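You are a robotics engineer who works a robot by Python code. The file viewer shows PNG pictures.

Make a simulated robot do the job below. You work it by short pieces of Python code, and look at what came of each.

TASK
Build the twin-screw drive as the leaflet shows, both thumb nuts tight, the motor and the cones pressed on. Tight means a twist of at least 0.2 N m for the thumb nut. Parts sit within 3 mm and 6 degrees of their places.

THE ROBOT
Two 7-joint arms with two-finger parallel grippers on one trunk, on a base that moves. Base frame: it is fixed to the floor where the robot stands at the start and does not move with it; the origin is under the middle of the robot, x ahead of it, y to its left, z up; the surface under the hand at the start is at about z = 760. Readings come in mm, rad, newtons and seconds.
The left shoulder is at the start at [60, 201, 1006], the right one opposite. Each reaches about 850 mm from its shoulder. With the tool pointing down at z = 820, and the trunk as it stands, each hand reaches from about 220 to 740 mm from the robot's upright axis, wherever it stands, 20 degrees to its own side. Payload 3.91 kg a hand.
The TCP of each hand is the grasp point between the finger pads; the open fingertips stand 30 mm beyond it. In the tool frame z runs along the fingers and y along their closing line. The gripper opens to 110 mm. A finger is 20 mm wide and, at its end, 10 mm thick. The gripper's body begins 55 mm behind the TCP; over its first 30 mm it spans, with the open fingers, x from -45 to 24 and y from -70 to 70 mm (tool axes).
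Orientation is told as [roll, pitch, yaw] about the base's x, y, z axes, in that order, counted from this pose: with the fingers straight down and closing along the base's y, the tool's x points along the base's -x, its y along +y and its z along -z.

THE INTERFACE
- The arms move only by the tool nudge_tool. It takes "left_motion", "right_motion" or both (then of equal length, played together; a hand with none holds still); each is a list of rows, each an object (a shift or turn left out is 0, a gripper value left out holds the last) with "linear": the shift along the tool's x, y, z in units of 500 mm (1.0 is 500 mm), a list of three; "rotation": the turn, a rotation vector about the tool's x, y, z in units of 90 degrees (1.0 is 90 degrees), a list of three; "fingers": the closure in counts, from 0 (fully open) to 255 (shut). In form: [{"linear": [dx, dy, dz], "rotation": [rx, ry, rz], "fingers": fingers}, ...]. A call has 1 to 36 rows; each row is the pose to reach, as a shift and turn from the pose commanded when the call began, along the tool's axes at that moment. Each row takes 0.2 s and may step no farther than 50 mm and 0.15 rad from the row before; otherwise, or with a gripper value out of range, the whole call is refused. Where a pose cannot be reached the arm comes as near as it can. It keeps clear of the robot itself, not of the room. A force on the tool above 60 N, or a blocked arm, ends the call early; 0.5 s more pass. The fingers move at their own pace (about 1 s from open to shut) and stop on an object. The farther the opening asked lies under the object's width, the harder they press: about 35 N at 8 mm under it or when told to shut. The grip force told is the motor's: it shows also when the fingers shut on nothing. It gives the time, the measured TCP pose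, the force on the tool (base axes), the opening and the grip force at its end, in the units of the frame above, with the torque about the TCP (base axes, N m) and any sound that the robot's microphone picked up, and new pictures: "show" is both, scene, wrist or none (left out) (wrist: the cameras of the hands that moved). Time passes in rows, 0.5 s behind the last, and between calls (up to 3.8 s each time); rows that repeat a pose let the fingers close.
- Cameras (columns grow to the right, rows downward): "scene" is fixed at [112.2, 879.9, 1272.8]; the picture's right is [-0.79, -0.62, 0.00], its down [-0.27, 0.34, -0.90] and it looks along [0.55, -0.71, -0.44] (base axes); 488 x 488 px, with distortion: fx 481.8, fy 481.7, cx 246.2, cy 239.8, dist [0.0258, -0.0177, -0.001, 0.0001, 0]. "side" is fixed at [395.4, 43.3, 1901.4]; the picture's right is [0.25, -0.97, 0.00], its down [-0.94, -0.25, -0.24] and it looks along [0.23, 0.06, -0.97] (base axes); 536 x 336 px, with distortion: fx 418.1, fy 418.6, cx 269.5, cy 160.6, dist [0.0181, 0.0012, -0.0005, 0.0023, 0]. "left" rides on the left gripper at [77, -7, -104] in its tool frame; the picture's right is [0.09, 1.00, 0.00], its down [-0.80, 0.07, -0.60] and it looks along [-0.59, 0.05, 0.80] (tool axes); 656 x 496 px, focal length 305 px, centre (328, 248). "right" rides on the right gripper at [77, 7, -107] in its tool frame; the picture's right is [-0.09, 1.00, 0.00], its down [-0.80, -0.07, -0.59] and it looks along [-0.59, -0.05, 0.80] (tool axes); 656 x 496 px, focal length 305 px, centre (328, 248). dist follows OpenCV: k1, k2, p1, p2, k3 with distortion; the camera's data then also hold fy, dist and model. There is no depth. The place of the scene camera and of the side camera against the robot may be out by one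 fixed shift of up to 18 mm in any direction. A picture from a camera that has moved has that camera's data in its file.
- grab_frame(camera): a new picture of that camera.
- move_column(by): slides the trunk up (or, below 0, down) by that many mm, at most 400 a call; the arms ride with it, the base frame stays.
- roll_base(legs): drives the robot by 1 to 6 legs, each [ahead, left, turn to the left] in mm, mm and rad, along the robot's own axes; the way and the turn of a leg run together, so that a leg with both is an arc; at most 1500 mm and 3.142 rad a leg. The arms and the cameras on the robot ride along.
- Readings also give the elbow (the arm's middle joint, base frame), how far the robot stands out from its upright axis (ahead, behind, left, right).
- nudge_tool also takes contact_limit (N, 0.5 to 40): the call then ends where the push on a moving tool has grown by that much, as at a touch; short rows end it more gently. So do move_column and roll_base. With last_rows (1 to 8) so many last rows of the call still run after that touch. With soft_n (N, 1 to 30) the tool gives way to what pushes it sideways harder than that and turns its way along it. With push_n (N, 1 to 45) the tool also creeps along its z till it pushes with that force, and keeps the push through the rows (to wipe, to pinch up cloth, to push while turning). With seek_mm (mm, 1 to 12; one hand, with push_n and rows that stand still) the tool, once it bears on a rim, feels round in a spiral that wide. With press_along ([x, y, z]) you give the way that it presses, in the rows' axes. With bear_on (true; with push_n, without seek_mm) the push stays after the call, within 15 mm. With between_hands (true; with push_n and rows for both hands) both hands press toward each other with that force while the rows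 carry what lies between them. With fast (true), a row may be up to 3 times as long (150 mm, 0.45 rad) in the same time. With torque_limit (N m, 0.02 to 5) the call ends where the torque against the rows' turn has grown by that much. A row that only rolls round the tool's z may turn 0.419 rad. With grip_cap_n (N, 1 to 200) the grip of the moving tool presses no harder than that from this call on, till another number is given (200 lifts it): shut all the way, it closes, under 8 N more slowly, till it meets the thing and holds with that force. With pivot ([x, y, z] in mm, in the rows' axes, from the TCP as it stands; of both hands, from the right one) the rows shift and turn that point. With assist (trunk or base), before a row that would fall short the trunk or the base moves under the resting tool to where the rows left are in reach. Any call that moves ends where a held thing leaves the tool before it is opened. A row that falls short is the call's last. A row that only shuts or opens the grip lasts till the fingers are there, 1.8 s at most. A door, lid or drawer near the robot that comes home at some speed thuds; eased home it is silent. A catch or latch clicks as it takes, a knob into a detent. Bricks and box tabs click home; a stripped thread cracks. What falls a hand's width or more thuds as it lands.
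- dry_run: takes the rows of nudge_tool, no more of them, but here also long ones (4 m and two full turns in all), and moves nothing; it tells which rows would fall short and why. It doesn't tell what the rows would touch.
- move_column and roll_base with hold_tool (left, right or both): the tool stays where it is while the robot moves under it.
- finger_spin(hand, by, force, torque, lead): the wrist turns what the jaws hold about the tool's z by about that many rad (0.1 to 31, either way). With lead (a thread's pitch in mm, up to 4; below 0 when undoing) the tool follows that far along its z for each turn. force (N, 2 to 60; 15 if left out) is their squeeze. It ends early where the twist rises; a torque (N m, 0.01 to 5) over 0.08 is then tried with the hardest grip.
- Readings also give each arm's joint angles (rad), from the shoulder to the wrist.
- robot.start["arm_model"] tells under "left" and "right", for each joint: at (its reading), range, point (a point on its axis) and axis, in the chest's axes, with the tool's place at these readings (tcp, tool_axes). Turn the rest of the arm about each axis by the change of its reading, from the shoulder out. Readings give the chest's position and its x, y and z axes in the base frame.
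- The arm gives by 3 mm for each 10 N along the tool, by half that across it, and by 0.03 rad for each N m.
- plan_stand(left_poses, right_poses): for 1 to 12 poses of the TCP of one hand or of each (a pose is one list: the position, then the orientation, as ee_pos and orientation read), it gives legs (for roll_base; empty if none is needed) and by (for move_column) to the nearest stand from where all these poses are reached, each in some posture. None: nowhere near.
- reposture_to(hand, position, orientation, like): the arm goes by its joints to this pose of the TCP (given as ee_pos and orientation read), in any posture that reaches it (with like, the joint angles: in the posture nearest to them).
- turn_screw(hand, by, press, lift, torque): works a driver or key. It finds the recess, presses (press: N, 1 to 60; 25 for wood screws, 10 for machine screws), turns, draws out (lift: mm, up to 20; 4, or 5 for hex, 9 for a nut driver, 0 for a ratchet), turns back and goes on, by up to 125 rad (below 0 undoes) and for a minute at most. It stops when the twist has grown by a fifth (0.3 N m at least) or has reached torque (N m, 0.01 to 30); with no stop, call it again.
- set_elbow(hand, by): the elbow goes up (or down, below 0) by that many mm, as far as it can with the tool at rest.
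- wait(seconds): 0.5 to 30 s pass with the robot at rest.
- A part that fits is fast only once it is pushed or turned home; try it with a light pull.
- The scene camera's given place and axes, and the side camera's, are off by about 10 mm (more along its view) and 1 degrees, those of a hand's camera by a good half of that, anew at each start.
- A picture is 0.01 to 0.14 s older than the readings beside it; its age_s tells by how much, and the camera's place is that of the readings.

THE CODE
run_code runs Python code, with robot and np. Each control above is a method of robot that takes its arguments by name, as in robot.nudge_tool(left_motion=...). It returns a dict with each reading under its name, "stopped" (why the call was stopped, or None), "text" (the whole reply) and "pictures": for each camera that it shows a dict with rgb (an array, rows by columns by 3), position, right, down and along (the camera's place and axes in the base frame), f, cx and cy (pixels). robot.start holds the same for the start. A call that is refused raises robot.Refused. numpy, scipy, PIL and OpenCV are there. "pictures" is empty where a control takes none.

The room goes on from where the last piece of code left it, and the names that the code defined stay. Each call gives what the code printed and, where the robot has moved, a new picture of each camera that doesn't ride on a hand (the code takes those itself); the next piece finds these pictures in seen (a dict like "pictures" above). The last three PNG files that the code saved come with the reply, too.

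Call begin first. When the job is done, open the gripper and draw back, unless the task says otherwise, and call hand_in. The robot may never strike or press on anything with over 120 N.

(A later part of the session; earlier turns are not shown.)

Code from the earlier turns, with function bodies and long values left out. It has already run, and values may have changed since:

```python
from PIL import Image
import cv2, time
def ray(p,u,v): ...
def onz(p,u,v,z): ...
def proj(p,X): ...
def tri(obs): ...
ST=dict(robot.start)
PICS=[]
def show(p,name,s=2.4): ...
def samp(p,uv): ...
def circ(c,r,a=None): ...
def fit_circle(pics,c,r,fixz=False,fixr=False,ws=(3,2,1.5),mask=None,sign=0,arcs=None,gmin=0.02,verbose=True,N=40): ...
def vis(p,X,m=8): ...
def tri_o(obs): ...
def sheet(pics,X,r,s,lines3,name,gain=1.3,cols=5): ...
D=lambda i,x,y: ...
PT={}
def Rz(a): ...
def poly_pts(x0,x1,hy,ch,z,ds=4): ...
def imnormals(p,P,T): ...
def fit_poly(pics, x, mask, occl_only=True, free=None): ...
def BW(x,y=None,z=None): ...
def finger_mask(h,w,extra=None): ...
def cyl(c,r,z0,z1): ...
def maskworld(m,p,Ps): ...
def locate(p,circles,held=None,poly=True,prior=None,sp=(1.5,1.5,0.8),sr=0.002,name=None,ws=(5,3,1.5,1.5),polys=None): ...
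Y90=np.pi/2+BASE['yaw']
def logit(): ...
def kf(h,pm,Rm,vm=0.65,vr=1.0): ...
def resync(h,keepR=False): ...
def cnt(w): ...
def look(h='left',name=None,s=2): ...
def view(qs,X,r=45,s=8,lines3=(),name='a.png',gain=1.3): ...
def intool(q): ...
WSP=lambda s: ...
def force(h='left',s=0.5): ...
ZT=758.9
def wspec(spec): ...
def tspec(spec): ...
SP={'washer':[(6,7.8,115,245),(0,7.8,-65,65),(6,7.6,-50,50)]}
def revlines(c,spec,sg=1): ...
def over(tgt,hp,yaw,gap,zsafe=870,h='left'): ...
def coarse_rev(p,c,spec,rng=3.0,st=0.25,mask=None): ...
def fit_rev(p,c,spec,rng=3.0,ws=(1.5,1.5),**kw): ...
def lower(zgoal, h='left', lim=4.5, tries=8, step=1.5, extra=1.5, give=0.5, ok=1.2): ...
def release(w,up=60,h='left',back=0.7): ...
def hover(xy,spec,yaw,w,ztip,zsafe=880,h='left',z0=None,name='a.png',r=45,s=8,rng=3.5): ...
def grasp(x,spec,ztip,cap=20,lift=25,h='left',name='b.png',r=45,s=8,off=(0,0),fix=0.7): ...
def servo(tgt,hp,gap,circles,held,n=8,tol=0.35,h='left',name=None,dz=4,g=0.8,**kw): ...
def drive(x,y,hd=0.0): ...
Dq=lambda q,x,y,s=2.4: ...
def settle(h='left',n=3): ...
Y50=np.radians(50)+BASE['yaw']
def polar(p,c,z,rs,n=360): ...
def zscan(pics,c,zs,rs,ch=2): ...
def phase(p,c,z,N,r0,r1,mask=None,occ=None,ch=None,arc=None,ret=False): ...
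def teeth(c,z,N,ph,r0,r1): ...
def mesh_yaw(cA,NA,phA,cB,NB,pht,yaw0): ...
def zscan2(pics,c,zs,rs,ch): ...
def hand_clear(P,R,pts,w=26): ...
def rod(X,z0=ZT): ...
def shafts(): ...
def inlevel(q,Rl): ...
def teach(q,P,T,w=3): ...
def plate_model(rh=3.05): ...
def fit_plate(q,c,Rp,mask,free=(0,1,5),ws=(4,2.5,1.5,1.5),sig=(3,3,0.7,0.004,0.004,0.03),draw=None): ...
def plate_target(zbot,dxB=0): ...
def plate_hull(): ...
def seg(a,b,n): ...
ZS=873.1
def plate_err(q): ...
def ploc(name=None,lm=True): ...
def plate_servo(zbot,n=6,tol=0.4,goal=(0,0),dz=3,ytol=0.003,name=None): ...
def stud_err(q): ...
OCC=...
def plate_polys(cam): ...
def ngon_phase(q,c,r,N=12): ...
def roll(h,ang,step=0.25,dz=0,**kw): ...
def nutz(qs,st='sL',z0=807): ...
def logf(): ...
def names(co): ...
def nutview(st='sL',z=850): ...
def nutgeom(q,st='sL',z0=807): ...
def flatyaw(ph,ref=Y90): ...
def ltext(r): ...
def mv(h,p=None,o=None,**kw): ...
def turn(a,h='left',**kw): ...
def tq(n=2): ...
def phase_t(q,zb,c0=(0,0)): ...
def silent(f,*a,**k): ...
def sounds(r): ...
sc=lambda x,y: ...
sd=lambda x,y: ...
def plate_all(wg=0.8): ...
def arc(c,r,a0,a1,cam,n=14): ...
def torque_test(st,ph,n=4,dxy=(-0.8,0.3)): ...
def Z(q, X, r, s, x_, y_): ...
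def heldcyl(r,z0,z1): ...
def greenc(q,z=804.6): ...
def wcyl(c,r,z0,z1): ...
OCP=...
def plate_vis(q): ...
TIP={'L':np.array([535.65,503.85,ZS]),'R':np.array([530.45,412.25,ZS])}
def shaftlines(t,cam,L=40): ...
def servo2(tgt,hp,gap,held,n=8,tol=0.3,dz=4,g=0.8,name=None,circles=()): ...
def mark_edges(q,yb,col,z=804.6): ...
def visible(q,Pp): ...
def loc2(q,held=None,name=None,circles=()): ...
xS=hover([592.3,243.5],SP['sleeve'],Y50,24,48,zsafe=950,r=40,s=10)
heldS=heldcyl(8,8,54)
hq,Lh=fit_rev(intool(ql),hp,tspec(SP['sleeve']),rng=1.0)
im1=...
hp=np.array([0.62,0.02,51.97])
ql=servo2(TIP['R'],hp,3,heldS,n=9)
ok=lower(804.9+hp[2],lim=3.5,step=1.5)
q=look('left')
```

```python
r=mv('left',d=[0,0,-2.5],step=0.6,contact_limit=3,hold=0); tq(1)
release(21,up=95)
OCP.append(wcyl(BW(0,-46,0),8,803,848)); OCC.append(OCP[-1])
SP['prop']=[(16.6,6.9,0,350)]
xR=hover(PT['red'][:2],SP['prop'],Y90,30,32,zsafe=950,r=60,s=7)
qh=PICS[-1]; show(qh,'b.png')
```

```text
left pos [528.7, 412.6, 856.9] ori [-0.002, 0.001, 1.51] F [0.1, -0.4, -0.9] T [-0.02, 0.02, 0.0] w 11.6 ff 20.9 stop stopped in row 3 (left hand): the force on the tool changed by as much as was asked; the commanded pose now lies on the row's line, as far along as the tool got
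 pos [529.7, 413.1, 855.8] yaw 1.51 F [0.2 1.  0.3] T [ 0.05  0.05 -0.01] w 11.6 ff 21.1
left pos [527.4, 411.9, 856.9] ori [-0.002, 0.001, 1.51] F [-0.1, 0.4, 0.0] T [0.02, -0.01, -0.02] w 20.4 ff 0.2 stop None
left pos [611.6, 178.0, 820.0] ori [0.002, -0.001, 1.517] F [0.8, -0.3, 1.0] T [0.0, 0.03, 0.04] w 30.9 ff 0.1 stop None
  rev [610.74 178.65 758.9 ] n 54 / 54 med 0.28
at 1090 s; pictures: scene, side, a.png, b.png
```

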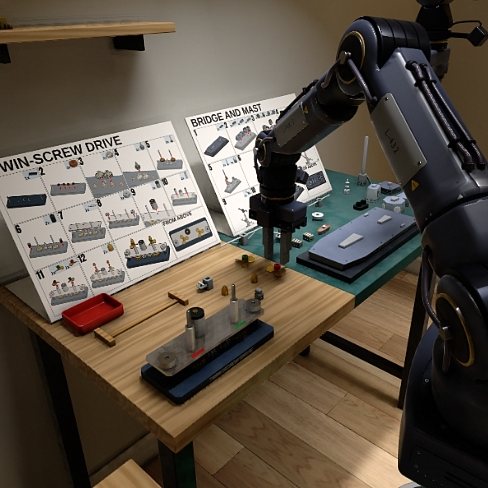

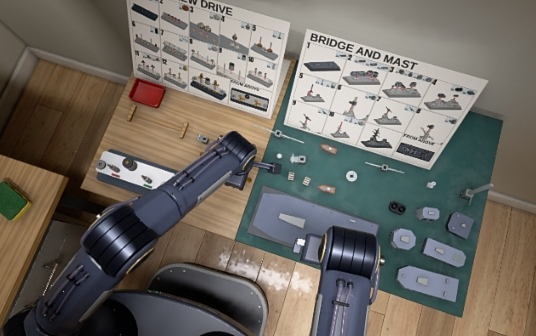

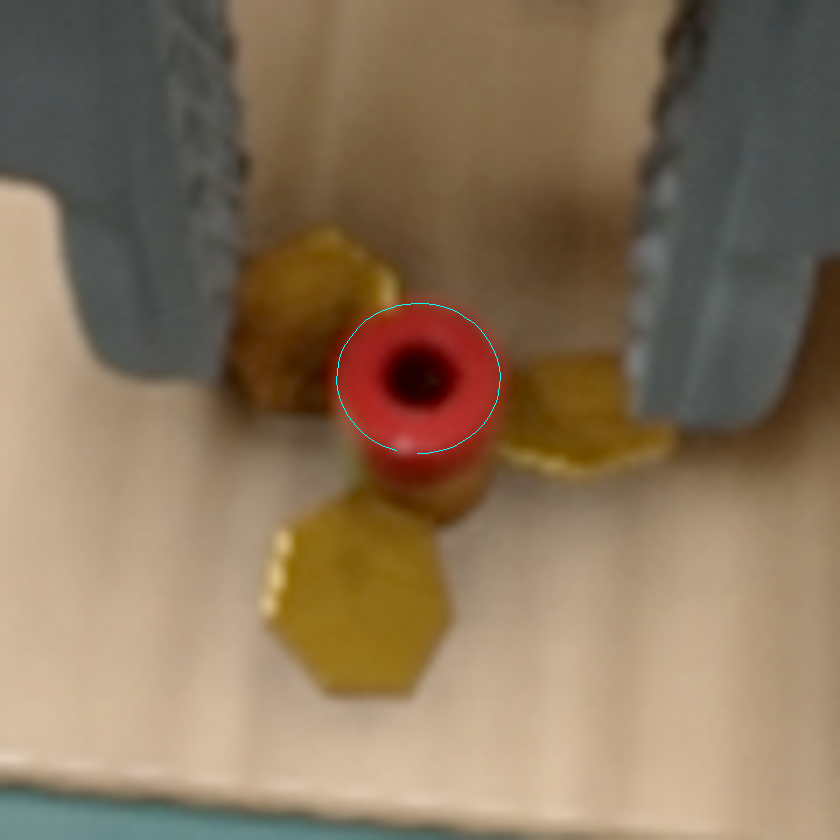

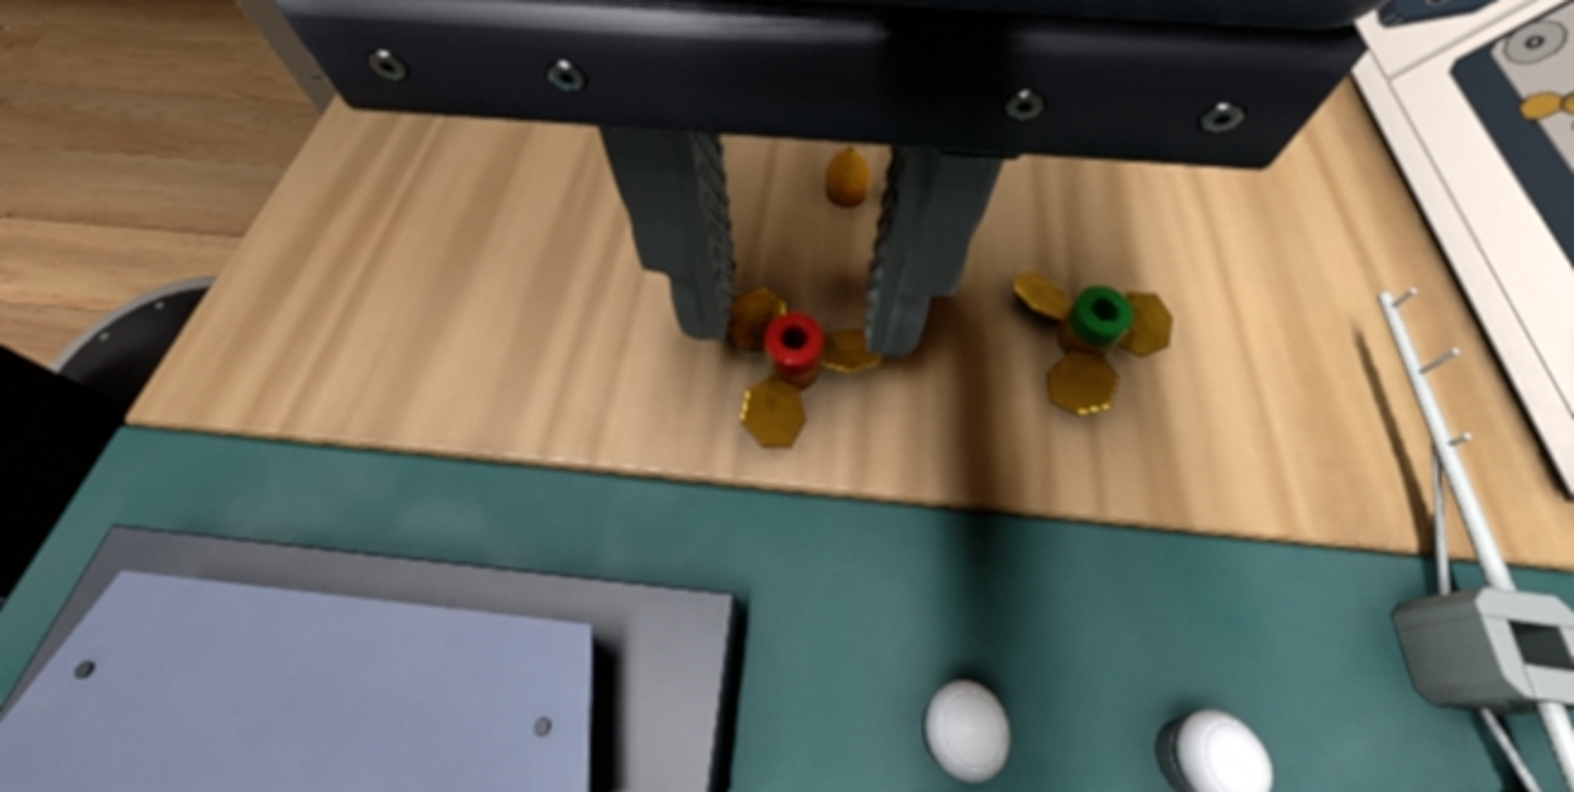

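```python
mv('left',None,[0,0,Y50-0.15],w=50,quiet=True,hold=3); qh2=look('left')
mv('left',None,[0,0,-0.25],quiet=True,hold=3); qh3=look('left')
cR=fit_circle([qh,qh2,qh3],xR+[0,0,16.6],6.9,ws=(2,1.5,1.5))
Xc=xR+[0,0,8]
view([qh,qh2,qh3],Xc,46,7,name='a.png',gain=1.5)
```

```text
circle [610.68 177.28 777.31   7.05] n 110 med 0.32
at 1094 s; pictures: scene, side, a.png
```

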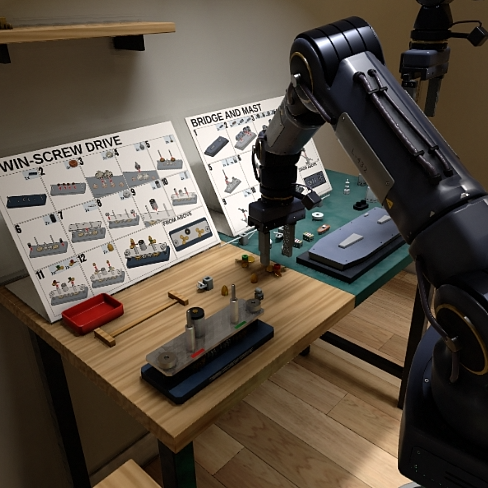

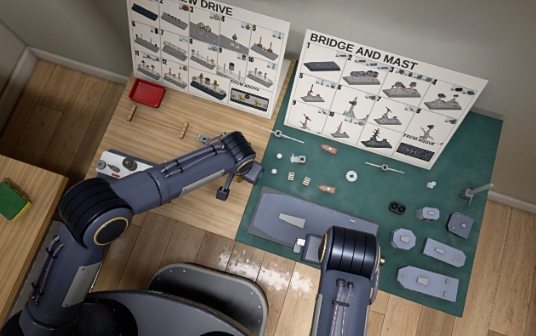

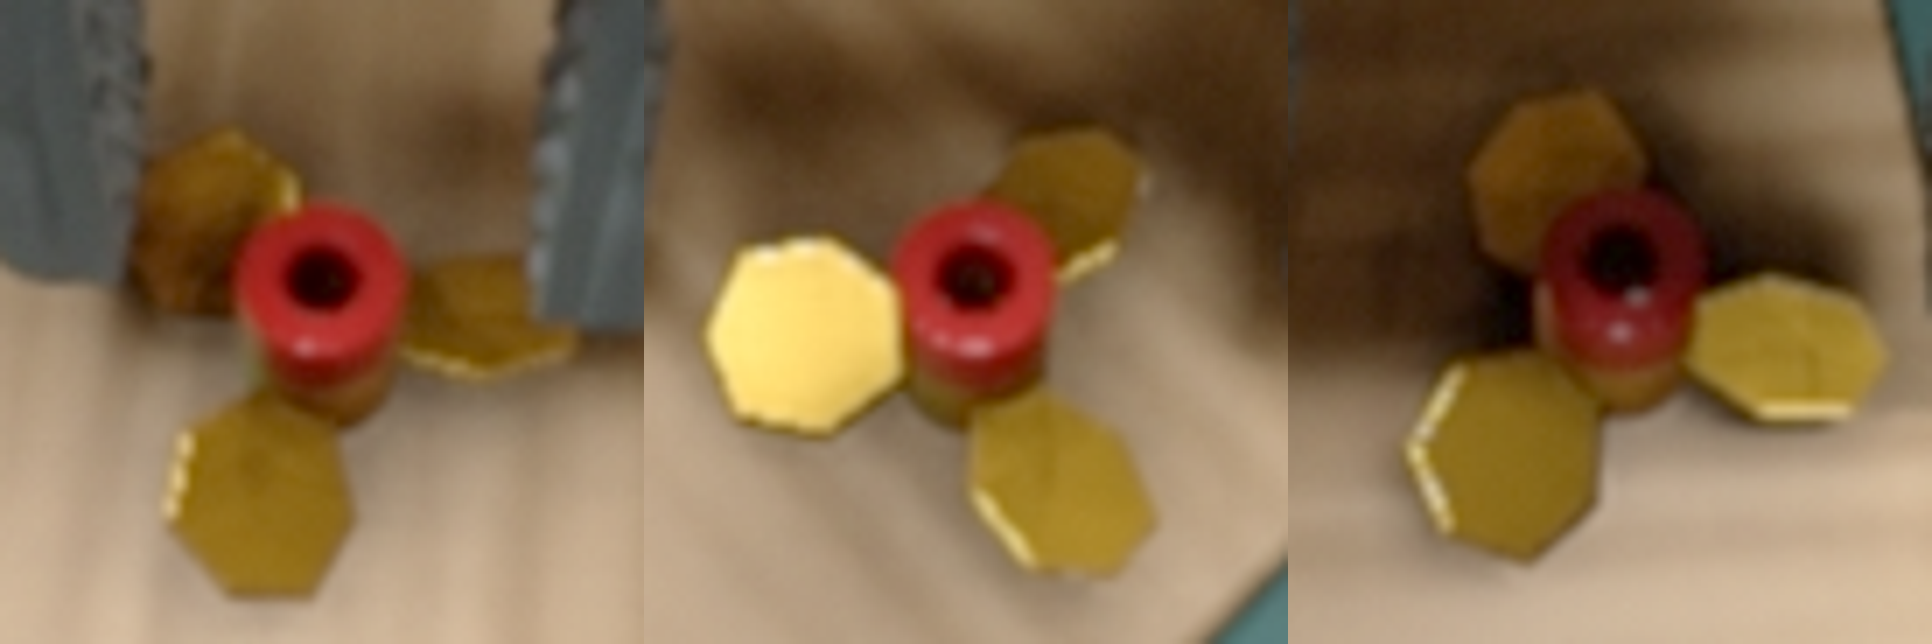

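```python
def T3(a,b,c): 
    X,e=tri([Z(qh,Xc,46,7,*a),Z(qh2,Xc,46,7,b[0]-644,b[1]),Z(qh3,Xc,46,7,c[0]-1288,c[1])]); return X,e
H,e=T3((322,278),(973,276),(1621,262)); print('hole',H,e,H[2]-ZT)
for nm,a in [('high out',((165,516),(1032,568),(1848,418))),('high in',((182,430),(972,485),(1760,418))),('tipA',((228,596),(1115,574),(1888,355))),('tipB',((316,596),(1158,520),(1862,292))),('low',((357,515),(1122,430),(1778,272)))]:
    X,e=T3(*a); d_=X[:2]-H[:2]; print(nm,X,e,'h',round(X[2]-ZT,1),'r',np.linalg.norm(d_).round(1),'ang',np.degrees(np.arctan2(d_[1],d_[0])).round(1))
```

```text
hole [610.7 177.3 777.6] [0.4 0.3 0.1] 18.700000000000045
high out [598.4 159.8 768. ] [0.7 0.6 0.3] h 9.1 r 21.4 ang -125.1
high in [599.5 167.3 768.8] [0.3 0.4 0.5] h 9.9 r 15.0 ang -138.2
tipA [603.8 154.7 765.6] [0.3 0.5 0.2] h 6.7 r 23.6 ang -107.0
tipB [610.6 155.3 763.8] [0.7 0.8 0.3] h 4.9 r 22.0 ang -90.3
low [614.  162.3 763.9] [0.5 0.4 0.3] h 5.0 r 15.4 ang -77.6
at 1094 s; pictures: none, as the robot has not moved
```

```python
cands=[(i,p_) for i,p_ in enumerate(PICS) if isinstance(p_,dict) and 'P' in p_ and np.linalg.norm(p_['P'][:2]-[747.5,284.5])<4 and p_['P'][2]>800]
print([(i,p_['P'].round(0)) for i,p_ in cands])
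ims=[]
for i,p_ in [cands[0],cands[-1]]:
    ys=np.arange(330,150,-0.2); ss=np.arange(110,0,-0.2); Yg,Sg=np.meshgrid(ys,ss); Zg=Sg/np.hypot(1,0.52)
    Pw=np.stack([800+0.055*(Yg-284)+0.52*Zg,Yg,ZT+Zg],-1).reshape(-1,3); uv=proj(p_,Pw).reshape(*Yg.shape,2).astype(np.float32)
    ims.append(cv2.remap(p_['rgb'],uv[...,0],uv[...,1],cv2.INTER_CUBIC))
Image.fromarray(np.hstack(ims)).save('a.png')
```

```text
[(282, array([748., 285., 809.])), (286, array([747., 284., 818.]))]
at 1094 s; pictures: a.png
```

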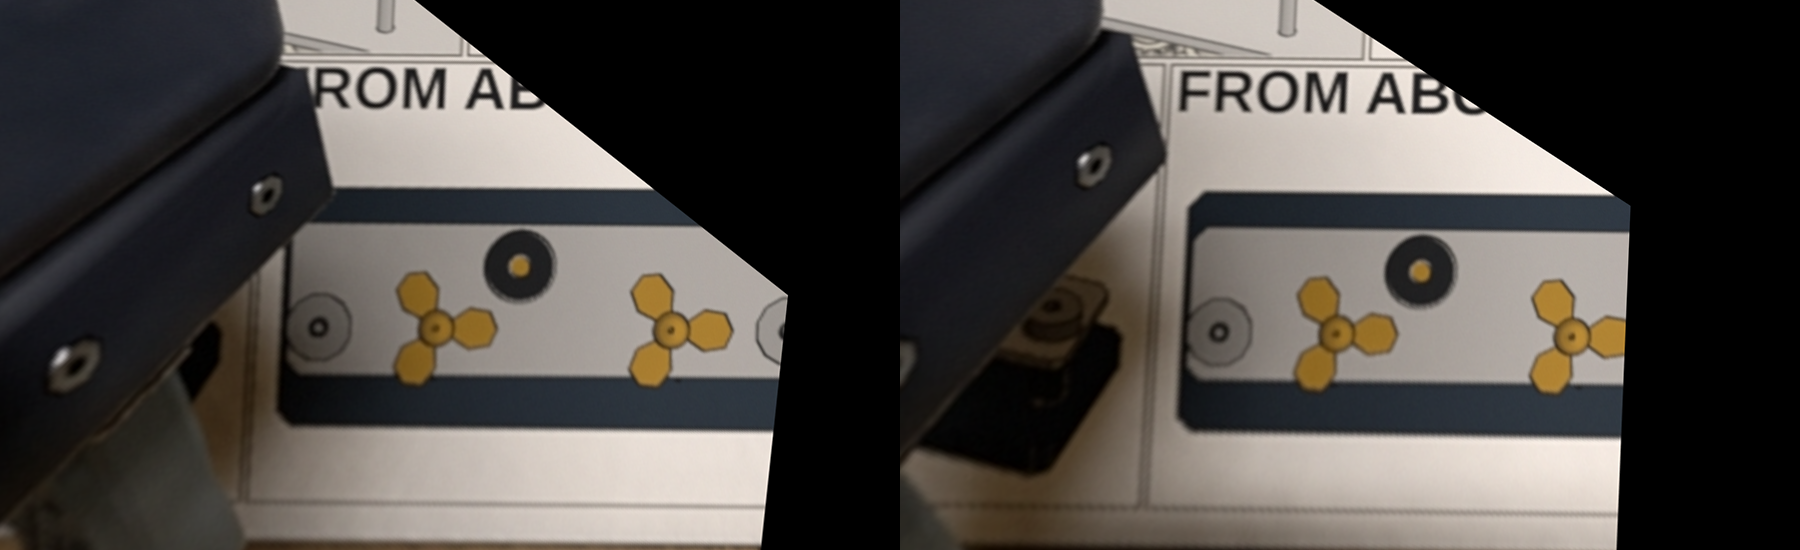

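```python
SP['prop']=[(18.0,7.05,115,245),(18.4,3.3,0,350)]
xR=np.array([610.7,177.3,ZT]); ypick=Y90-np.radians(6.7)
mv('left',None,[0,0,ypick],w=23,quiet=True,hold=3)
hp=grasp(xR,SP['prop'],12.0,cap=22,lift=20,r=46,s=9,fix=0.5); print(hp,ST['left_width'])
```

```text
left pos [610.6, 178.3, 801.5] ori [0.001, 0.001, 1.398] F [0.5, 0.5, -0.1] T [0.01, -0.02, 0.0] w 22.6 ff 0.1 stop None
  rev [-0.09 -0.19 42.76] n 46 / 47 med 0.24
left pos [611.1, 178.4, 801.2] ori [0.0, 0.003, 1.398] F [0.0, 0.7, 0.8] T [-0.01, -0.05, 0.0] w 12.2 ff 19.3 stop None
  rev [ 0.09 -0.11 42.69] n 46 / 47 med 0.26
left pos [609.1, 178.1, 822.2] ori [0.0, 0.005, 1.396] F [-0.9, -0.8, -0.6] T [0.0, 0.02, -0.01] w 12.2 ff 18.6 stop None
  rev [ 0.27  0.15 42.69] n 46 / 47 med 0.23
[1.82167480e-01 1.83653660e-02 4.26886008e+01] 12.2
at 1102 s; pictures: scene, side, b.png
```

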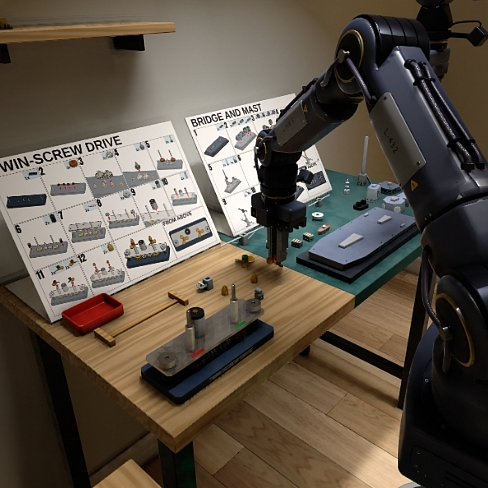

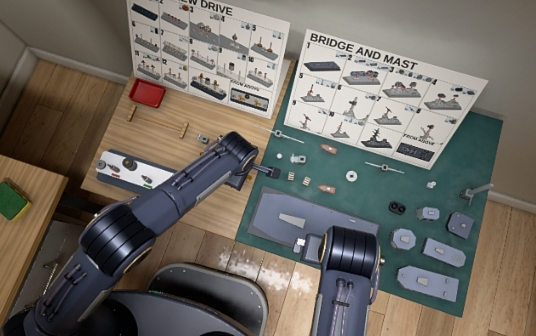

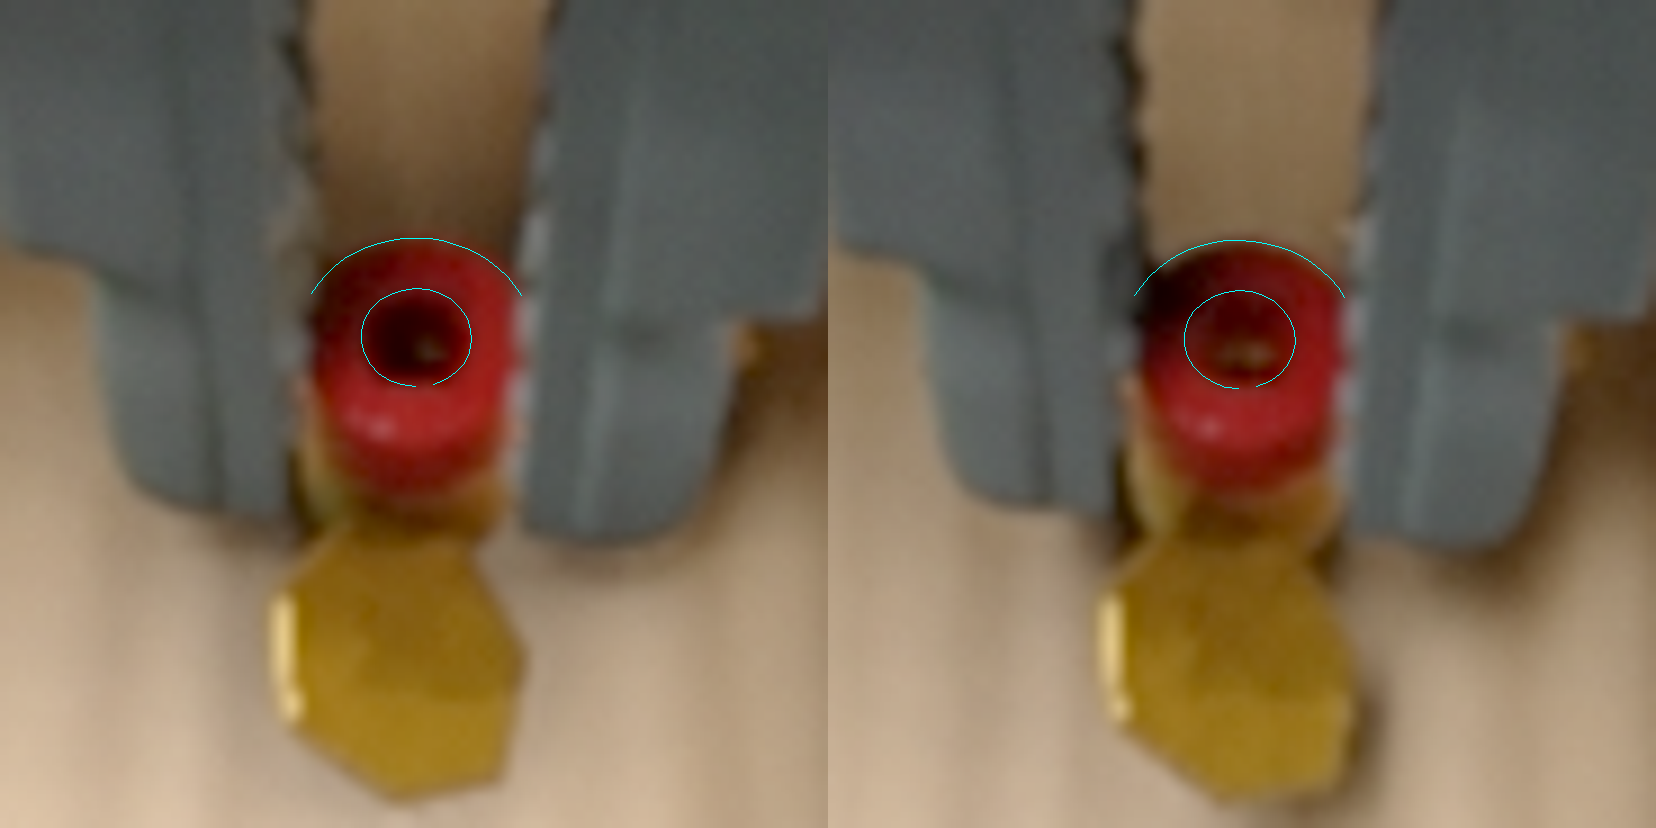

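```python
heldP=heldcyl(25,31,42)+heldcyl(8,23,43)
over(TIP['L'],hp,Y90,20,zsafe=955)
ql=servo2(TIP['L'],hp,3,heldP,n=7,name='b.png')
hq,Lh=fit_rev(intool(ql),hp,tspec(SP['prop']),rng=1.0)
view(intool(ql),[0,0,35],50,8,lines3=Lh,name='a.png',gain=1.4)
```

```text
servo err [ -0.42   0.33 -16.49] (112, 0.33) dx [ 1.08 -0.3  -0.46] tilt [0.0041 0.     1.5176]
 servo err [-0.01  0.02 -8.69] (110, 0.29) dx [ 1.05 -0.32  0.28] tilt [4.1000e-03 5.0000e-04 1.5182e+00]
 servo err [-0.05 -0.8  -4.44] (106, 0.28) dx [1.01 0.51 0.25] tilt [4.2000e-03 2.0000e-04 1.5183e+00]
 servo err [-0.46  0.1  -0.6 ] (105, 0.26) dx [1.46 0.03 0.44] tilt [3.9000e-03 6.0000e-04 1.5181e+00]
 servo err [0.09 0.09 0.15] (107, 0.27) dx [1.18 0.01 0.19] tilt [4.1000e-03 5.0000e-04 1.5186e+00]
  rev [ 1.900e-01 -1.000e-02  4.269e+01] n 45 / 47 med 0.16
at 1109 s; pictures: scene, side, b.png, a.png
```

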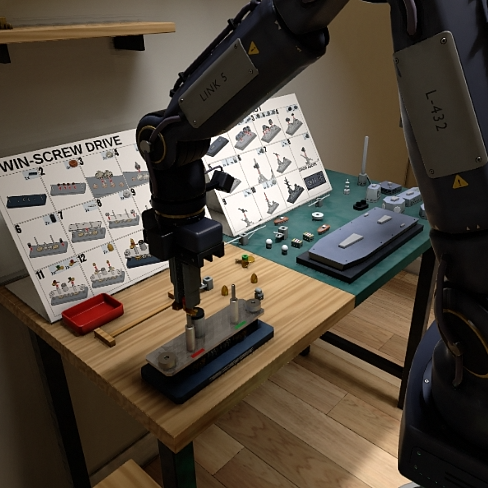

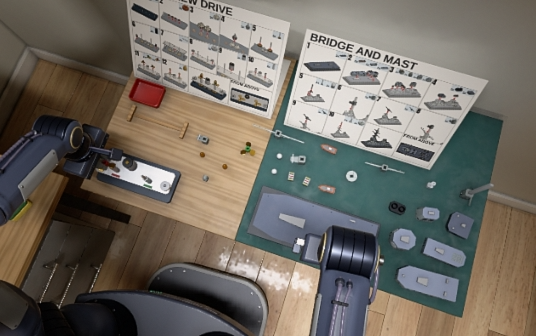

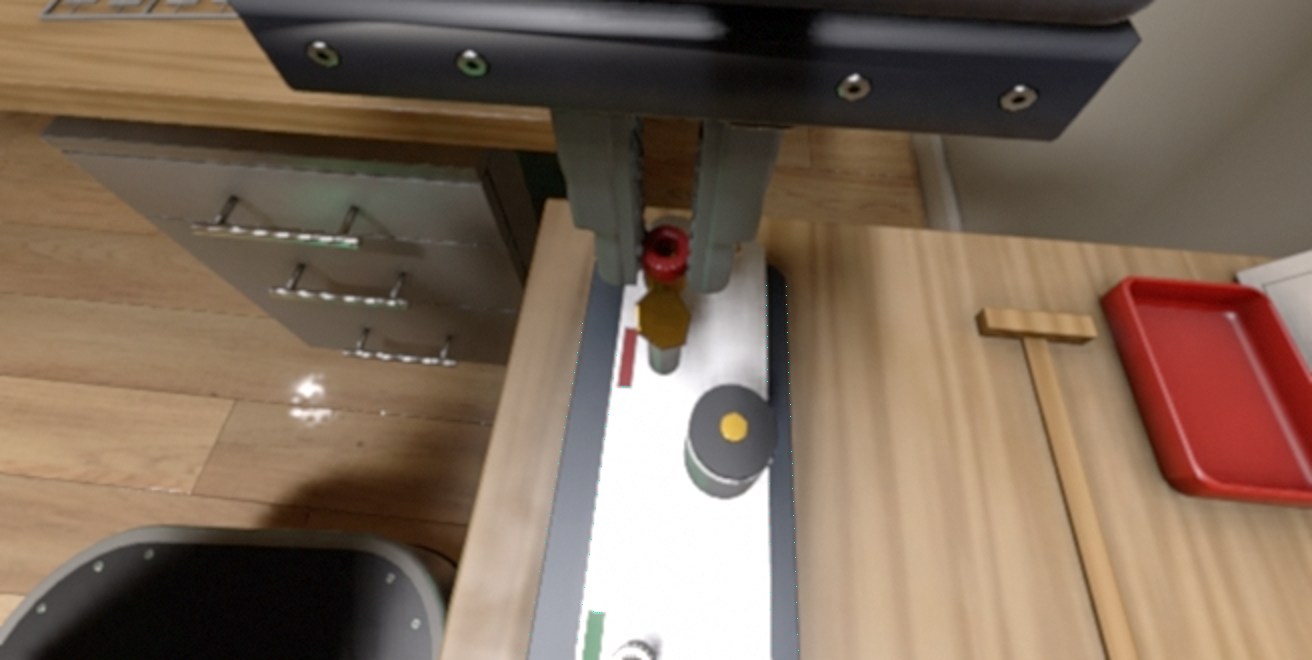

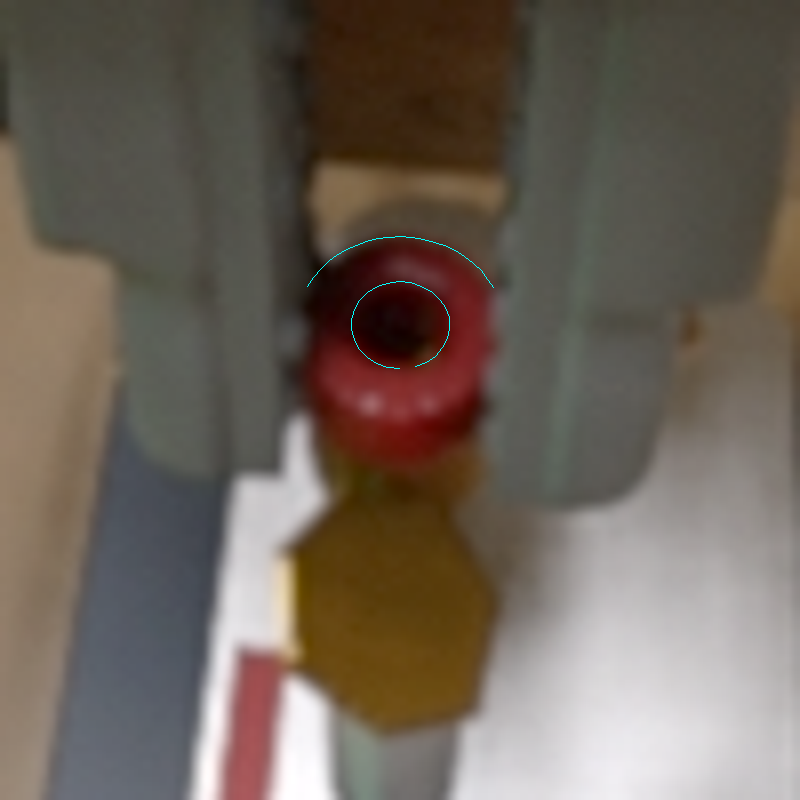

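```python
def blade_dir(q,hp,picks,X,r,s):
    qt=intool(q); out=[]
    for (x_,y_,h_) in picks:
        _,u,v=Z(qt,X,r,s,x_,y_); d_=ray(qt,u,v); t=(hp[2]-h_-qt['position'][2])/d_[2]; Pt=qt['position']+t*d_-hp
        Wd=q['Rt']@Pt; out.append((round(np.degrees(np.arctan2(Wd[1],Wd[0])),1),round(np.linalg.norm(Wd[:2]),1)))
    return out
print(blade_dir(ql,hp,[(283,665,9.1),(275,555,9.9),(388,737,6.7),(478,714,4.9),(499,600,5.0)],np.array([0,0,35.]),50,8))
ok=lower(845.8+hp[2],lim=3.0,step=1.2); print(ok)
q=look('left'); view(intool(q),[0,0,25],55,8,name='a.png',gain=1.4)
```

```text
[(np.float64(-108.7), np.float64(21.4)), (np.float64(-120.9), np.float64(15.2)), (np.float64(-89.8), np.float64(23.9)), (np.float64(-74.4), np.float64(22.3)), (np.float64(-61.6), np.float64(15.4))]
 lower: z 889.4 to go 0.9 F [-1.5  0.6  1.2] stop w 12.2
True
at 1116 s; pictures: scene, side, a.png
```

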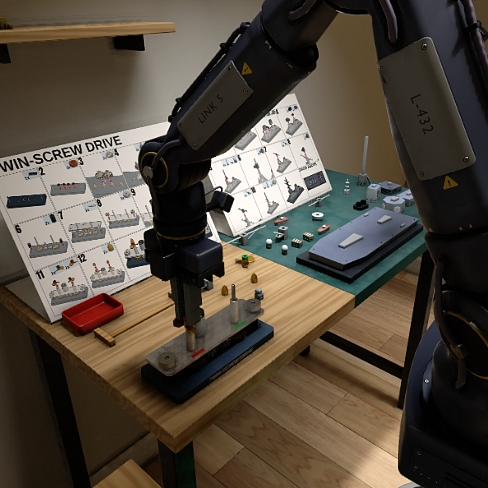

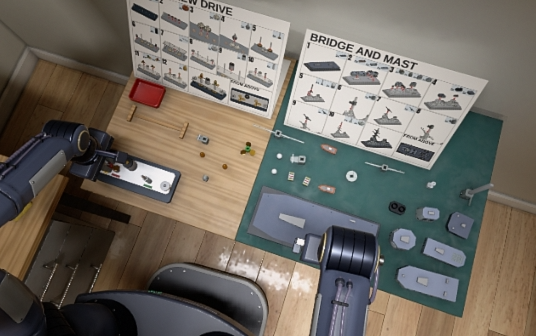

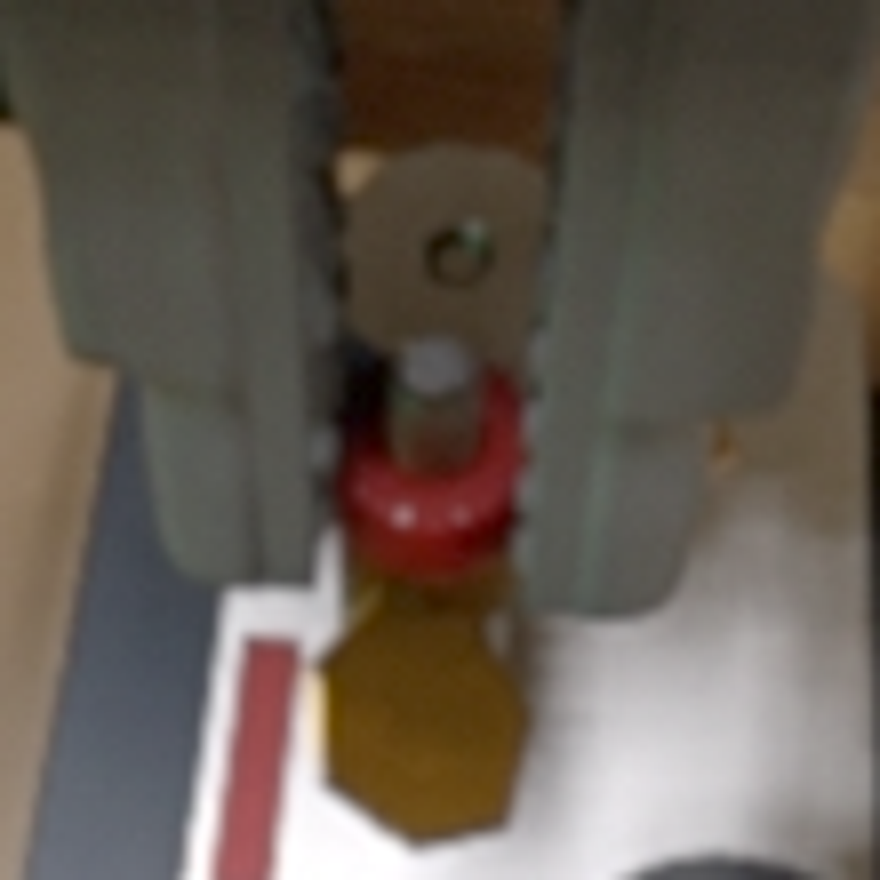

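```python
turn(0.06)
r=mv('left',d=[0,0,-3],step=0.6,contact_limit=4,hold=0); tq(1); print('bottom',ST['left_ee_pos'][2]-hp[2],sounds(r))
release(22,up=62,back=0.3)
q=look('left'); ql=loc2(q); view(ql,TIP['L']-[0,0,15],50,8,name='c.png',gain=1.4)
xG=hover([688.5,188.3],SP['prop'],Y90,46,32,zsafe=950,r=50,s=7)
qh=PICS[-1]
mv('left',None,[0,0,0.4],quiet=True,hold=3); qh2=look('left')
Xc=xG+[0,0,8]
view([qh,qh2],Xc,46,9,name='a.png',gain=1.5)
```

```text
left pos [534.5, 503.9, 888.6] ori [0.001, 0.0, 1.455] F [0.4, 0.3, -0.5] T [0.0, -0.01, 0.01] w 12.1 ff 19.6 stop stopped in row 3 (left hand): the force on the tool changed by as much as was asked; the commanded pose now lies on the row's line, as far along as the tool got
 pos [534.2, 504.2, 887.8] yaw 1.455 F [-0.7  1.1  1.2] T [ 0.01 -0.01  0.03] w 12.1 ff 19.0
bottom 845.1113991906046 []
left pos [534.0, 503.8, 887.9] ori [0.003, -0.002, 1.455] F [-0.6, -0.4, 0.0] T [0.02, 0.0, -0.02] w 22.4 ff 0.0 stop None
left pos [688.6, 187.0, 822.5] ori [-0.004, 0.0, 1.51] F [0.4, -0.2, 0.5] T [-0.03, -0.01, 0.01] w 46.3 ff 0.0 stop None
  rev [688.03 188.7  758.9 ] n 47 / 47 med 0.23
at 1129 s; pictures: scene, side, c.png, a.png
```

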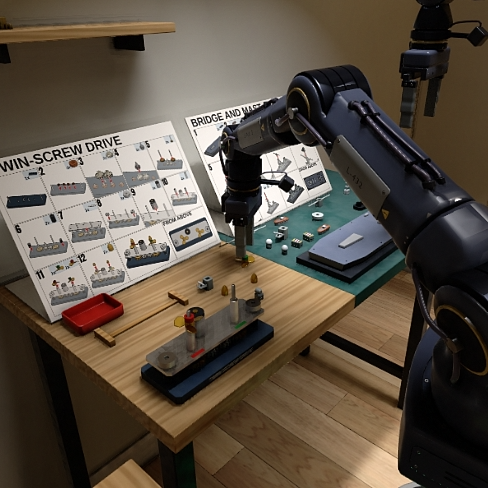

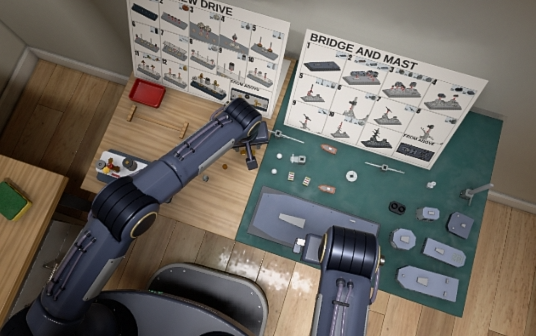

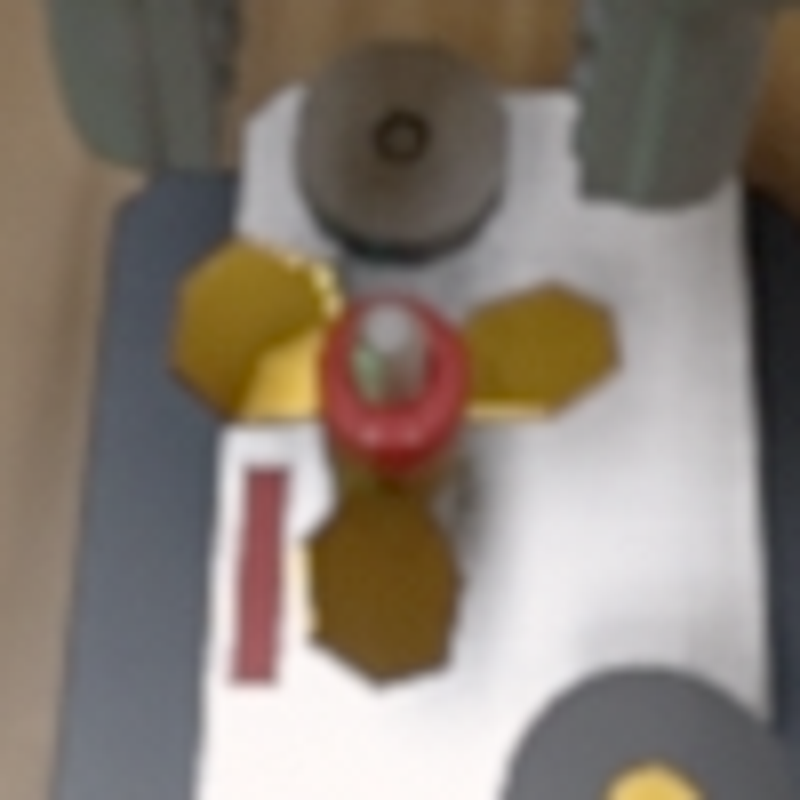

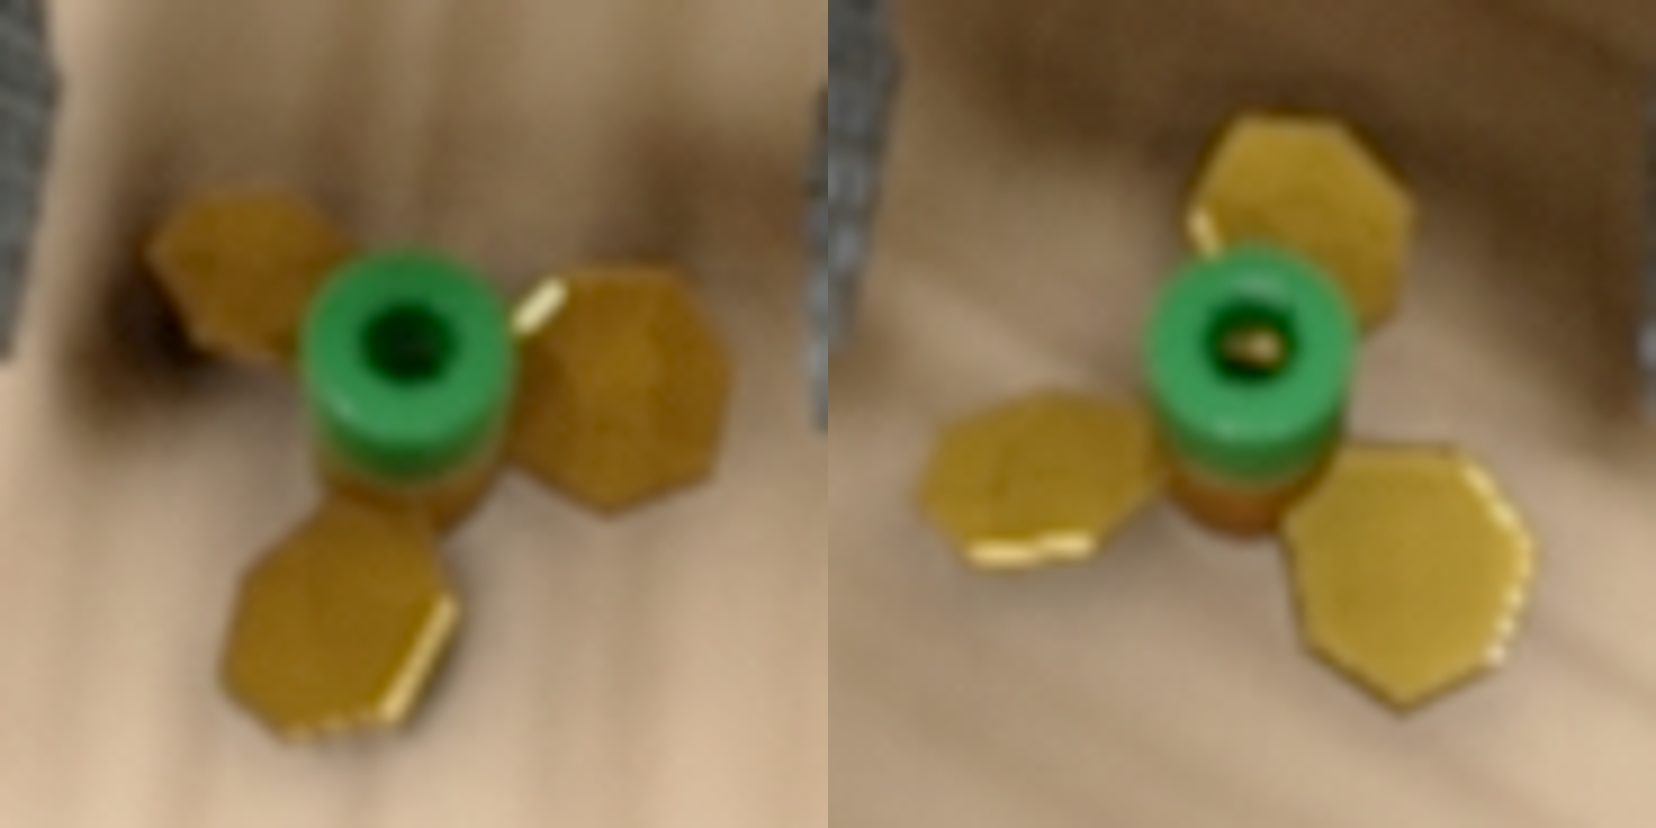

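```python
H,e=tri([Z(qh,Xc,46,9,409,343),Z(qh2,Xc,46,9,1251-828,342)]); print(H,e,H[2]-ZT)
for q_,pts in ((qh,[(285,742),(148,250),(730,372),(218,680),(395,725)]),(qh2,[(1497-828,660),(1403-828,714),(916-828,490),(1335-828,118),(1242-828,115)])):
    for p_ in pts:
        d_=onz(*Z(q_,Xc,46,9,*p_),ZT+6.7)[:2]-H[:2]; print(p_,np.degrees(np.arctan2(d_[1],d_[0])).round(1),np.linalg.norm(d_).round(1))
```

```text
[688.  187.6 779.1] [0.3 0.3] 20.200000000000045
(285, 742) -108.5 22.6
(148, 250) 144.1 23.3
(730, 372) 13.5 23.2
(218, 680) -123.8 21.1
(395, 725) -90.4 20.1
(669, 660) -107.4 23.1
(575, 714) -125.6 22.3
(88, 490) 129.9 23.0
(507, 118) 12.6 25.2
(414, 115) 28.5 24.6
at 1129 s; pictures: none, as the robot has not moved
```

```python
xG=np.array([688.05,188.3,ZT]); ypick=Y90-np.radians(14.7)
mv('left',None,[0,0,ypick],w=23,quiet=True,hold=3)
hp=grasp(xG,SP['prop'],12.0,cap=22,lift=20,r=46,s=9,fix=0.5); print(hp,ST['left_width'])
```

```text
left pos [688.6, 187.7, 801.8] ori [-0.001, 0.001, 1.255] F [1.2, -1.1, -0.3] T [-0.03, 0.03, 0.0] w 23.3 ff 0.1 stop None
  rev [ 0.16 -0.86 43.  ] n 46 / 47 med 0.26
  rev [-0.26  0.38 43.23] n 46 / 47 med 0.24
left pos [687.4, 187.8, 802.8] ori [0.002, 0.001, 1.255] F [0.1, -0.2, 0.4] T [0.0, -0.02, -0.01] w 12.4 ff 19.2 stop None
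  rev [-2.300e-01 -4.000e-02  4.329e+01] n 45 / 47 med 0.23
left pos [688.5, 187.6, 820.2] ori [0.002, 0.001, 1.255] F [0.4, -0.3, 0.3] T [-0.02, 0.0, 0.02] w 12.4 ff 18.8 stop None
  rev [-0.21 -0.11 43.29] n 42 / 47 med 0.13
[-0.2241288  -0.07521798 43.28790858] 12.4
at 1137 s; pictures: scene, side, b.png
```

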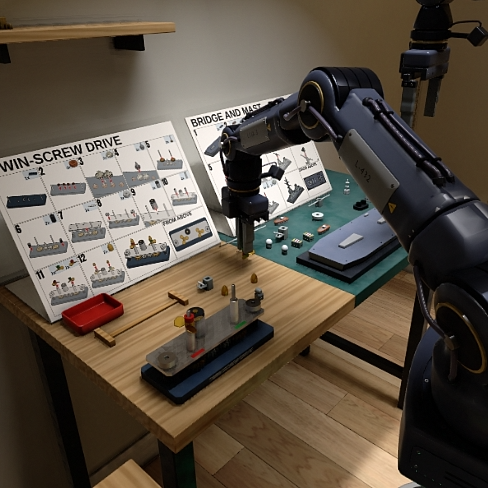

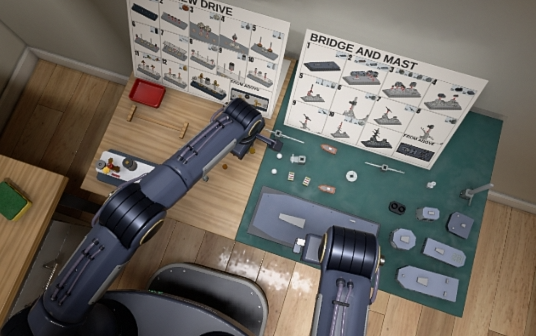

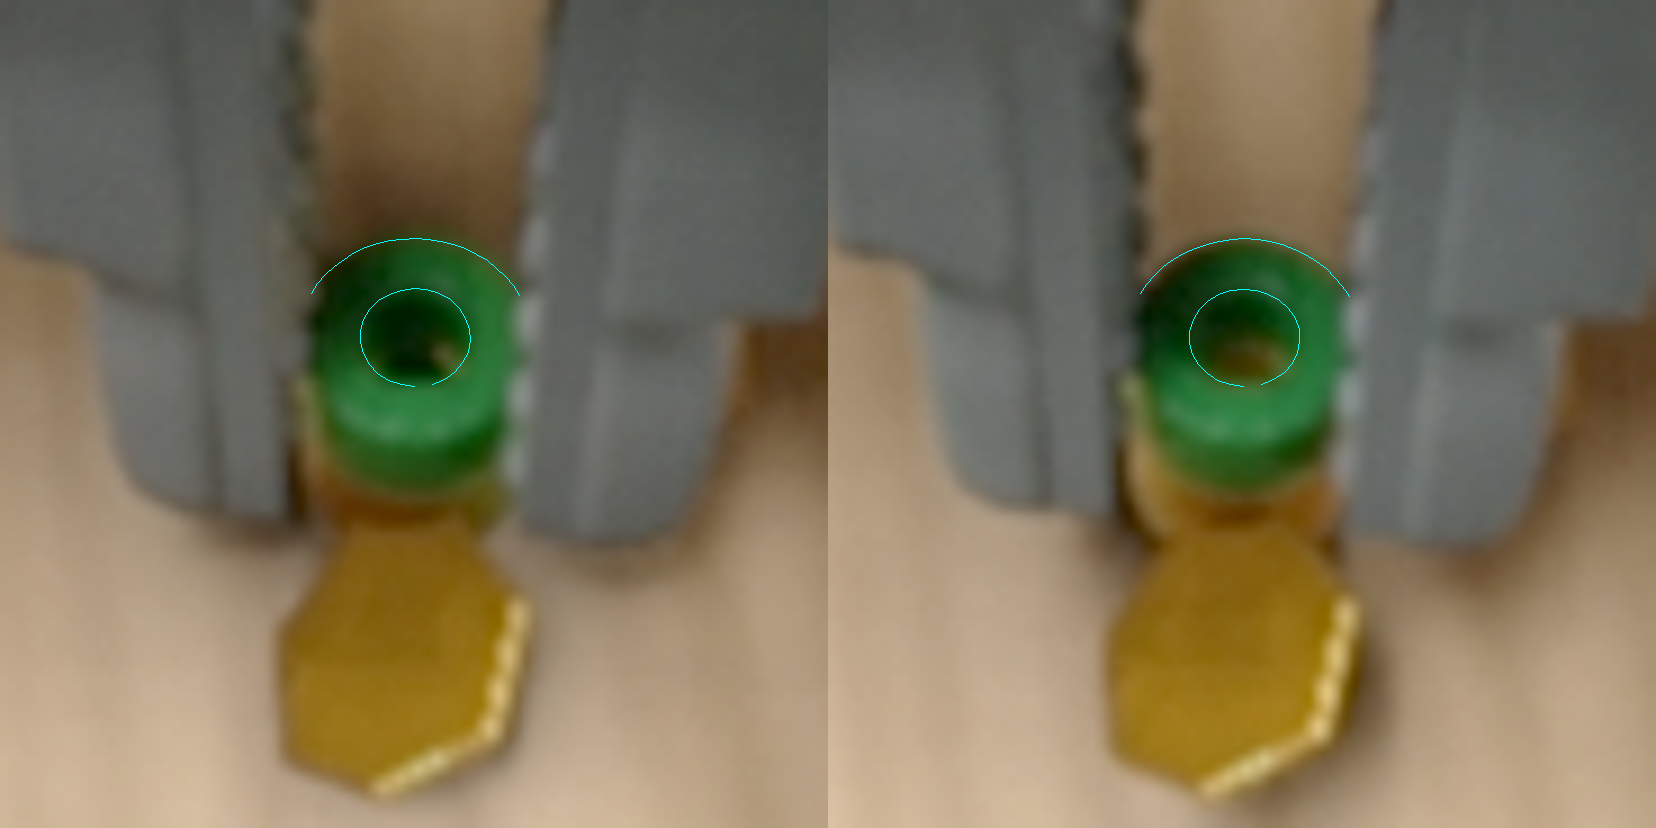

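```python
OCP.append(wcyl(TIP['L'],25,846,858)); OCC.append(OCP[-1])
hp=np.array([-0.05,-0.05,43.1])
over(TIP['R'],hp,Y90,20,zsafe=955)
ql=servo2(TIP['R'],hp,3,heldP,n=7,name='b.png',tol=0.4,g=0.7)
hq,Lh=fit_rev(intool(ql),hp,tspec(SP['prop']),rng=1.0)
ok=lower(845.5+hp[2],lim=3.0,step=1.2); print(ok)
q=look('left'); ql=loc2(q,heldP); view(intool(q),[0,0,35],55,8,name='a.png',gain=1.4)
```

```text
servo err [ -0.83  -1.58 -17.06] (102, 0.41) dx [ 1.11  1.23 -0.28] tilt [ 2.9000e-03 -1.4000e-03  1.5178e+00]
 servo err [-0.24 -0.12 -7.85] (100, 0.4) dx [ 1.09  0.55 -0.22] tilt [ 3.3000e-03 -1.1000e-03  1.5175e+00]
 servo err [-0.46  0.69 -4.22] (99, 0.42) dx [ 1.57 -0.2   0.13] tilt [ 3.3000e-03 -1.1000e-03  1.5161e+00]
 servo err [ 0.58 -0.43  0.23] (99, 0.33) dx [ 1.23  0.5  -0.15] tilt [ 0.0039 -0.0018  1.5173]
 servo err [-0.29 -0.1   0.14] (98, 0.29) dx [ 1.58  0.55 -0.21] tilt [ 0.0033 -0.0023  1.5173]
  rev [-4.00e-02 -2.00e-01  4.31e+01] n 44 / 47 med 0.18
 lower: z 890.0 to go 1.4 F [-0.7 -0.1  1.8] stop w 12.4
 lower: z 890.0 to go 1.4 F [1.2 0.6 1.9] stop w 12.4
 lower: z 888.6 to go 0.0 F [0.  0.5 1.8] stop w 12.4
True
at 1154 s; pictures: scene, side, b.png, a.png
```

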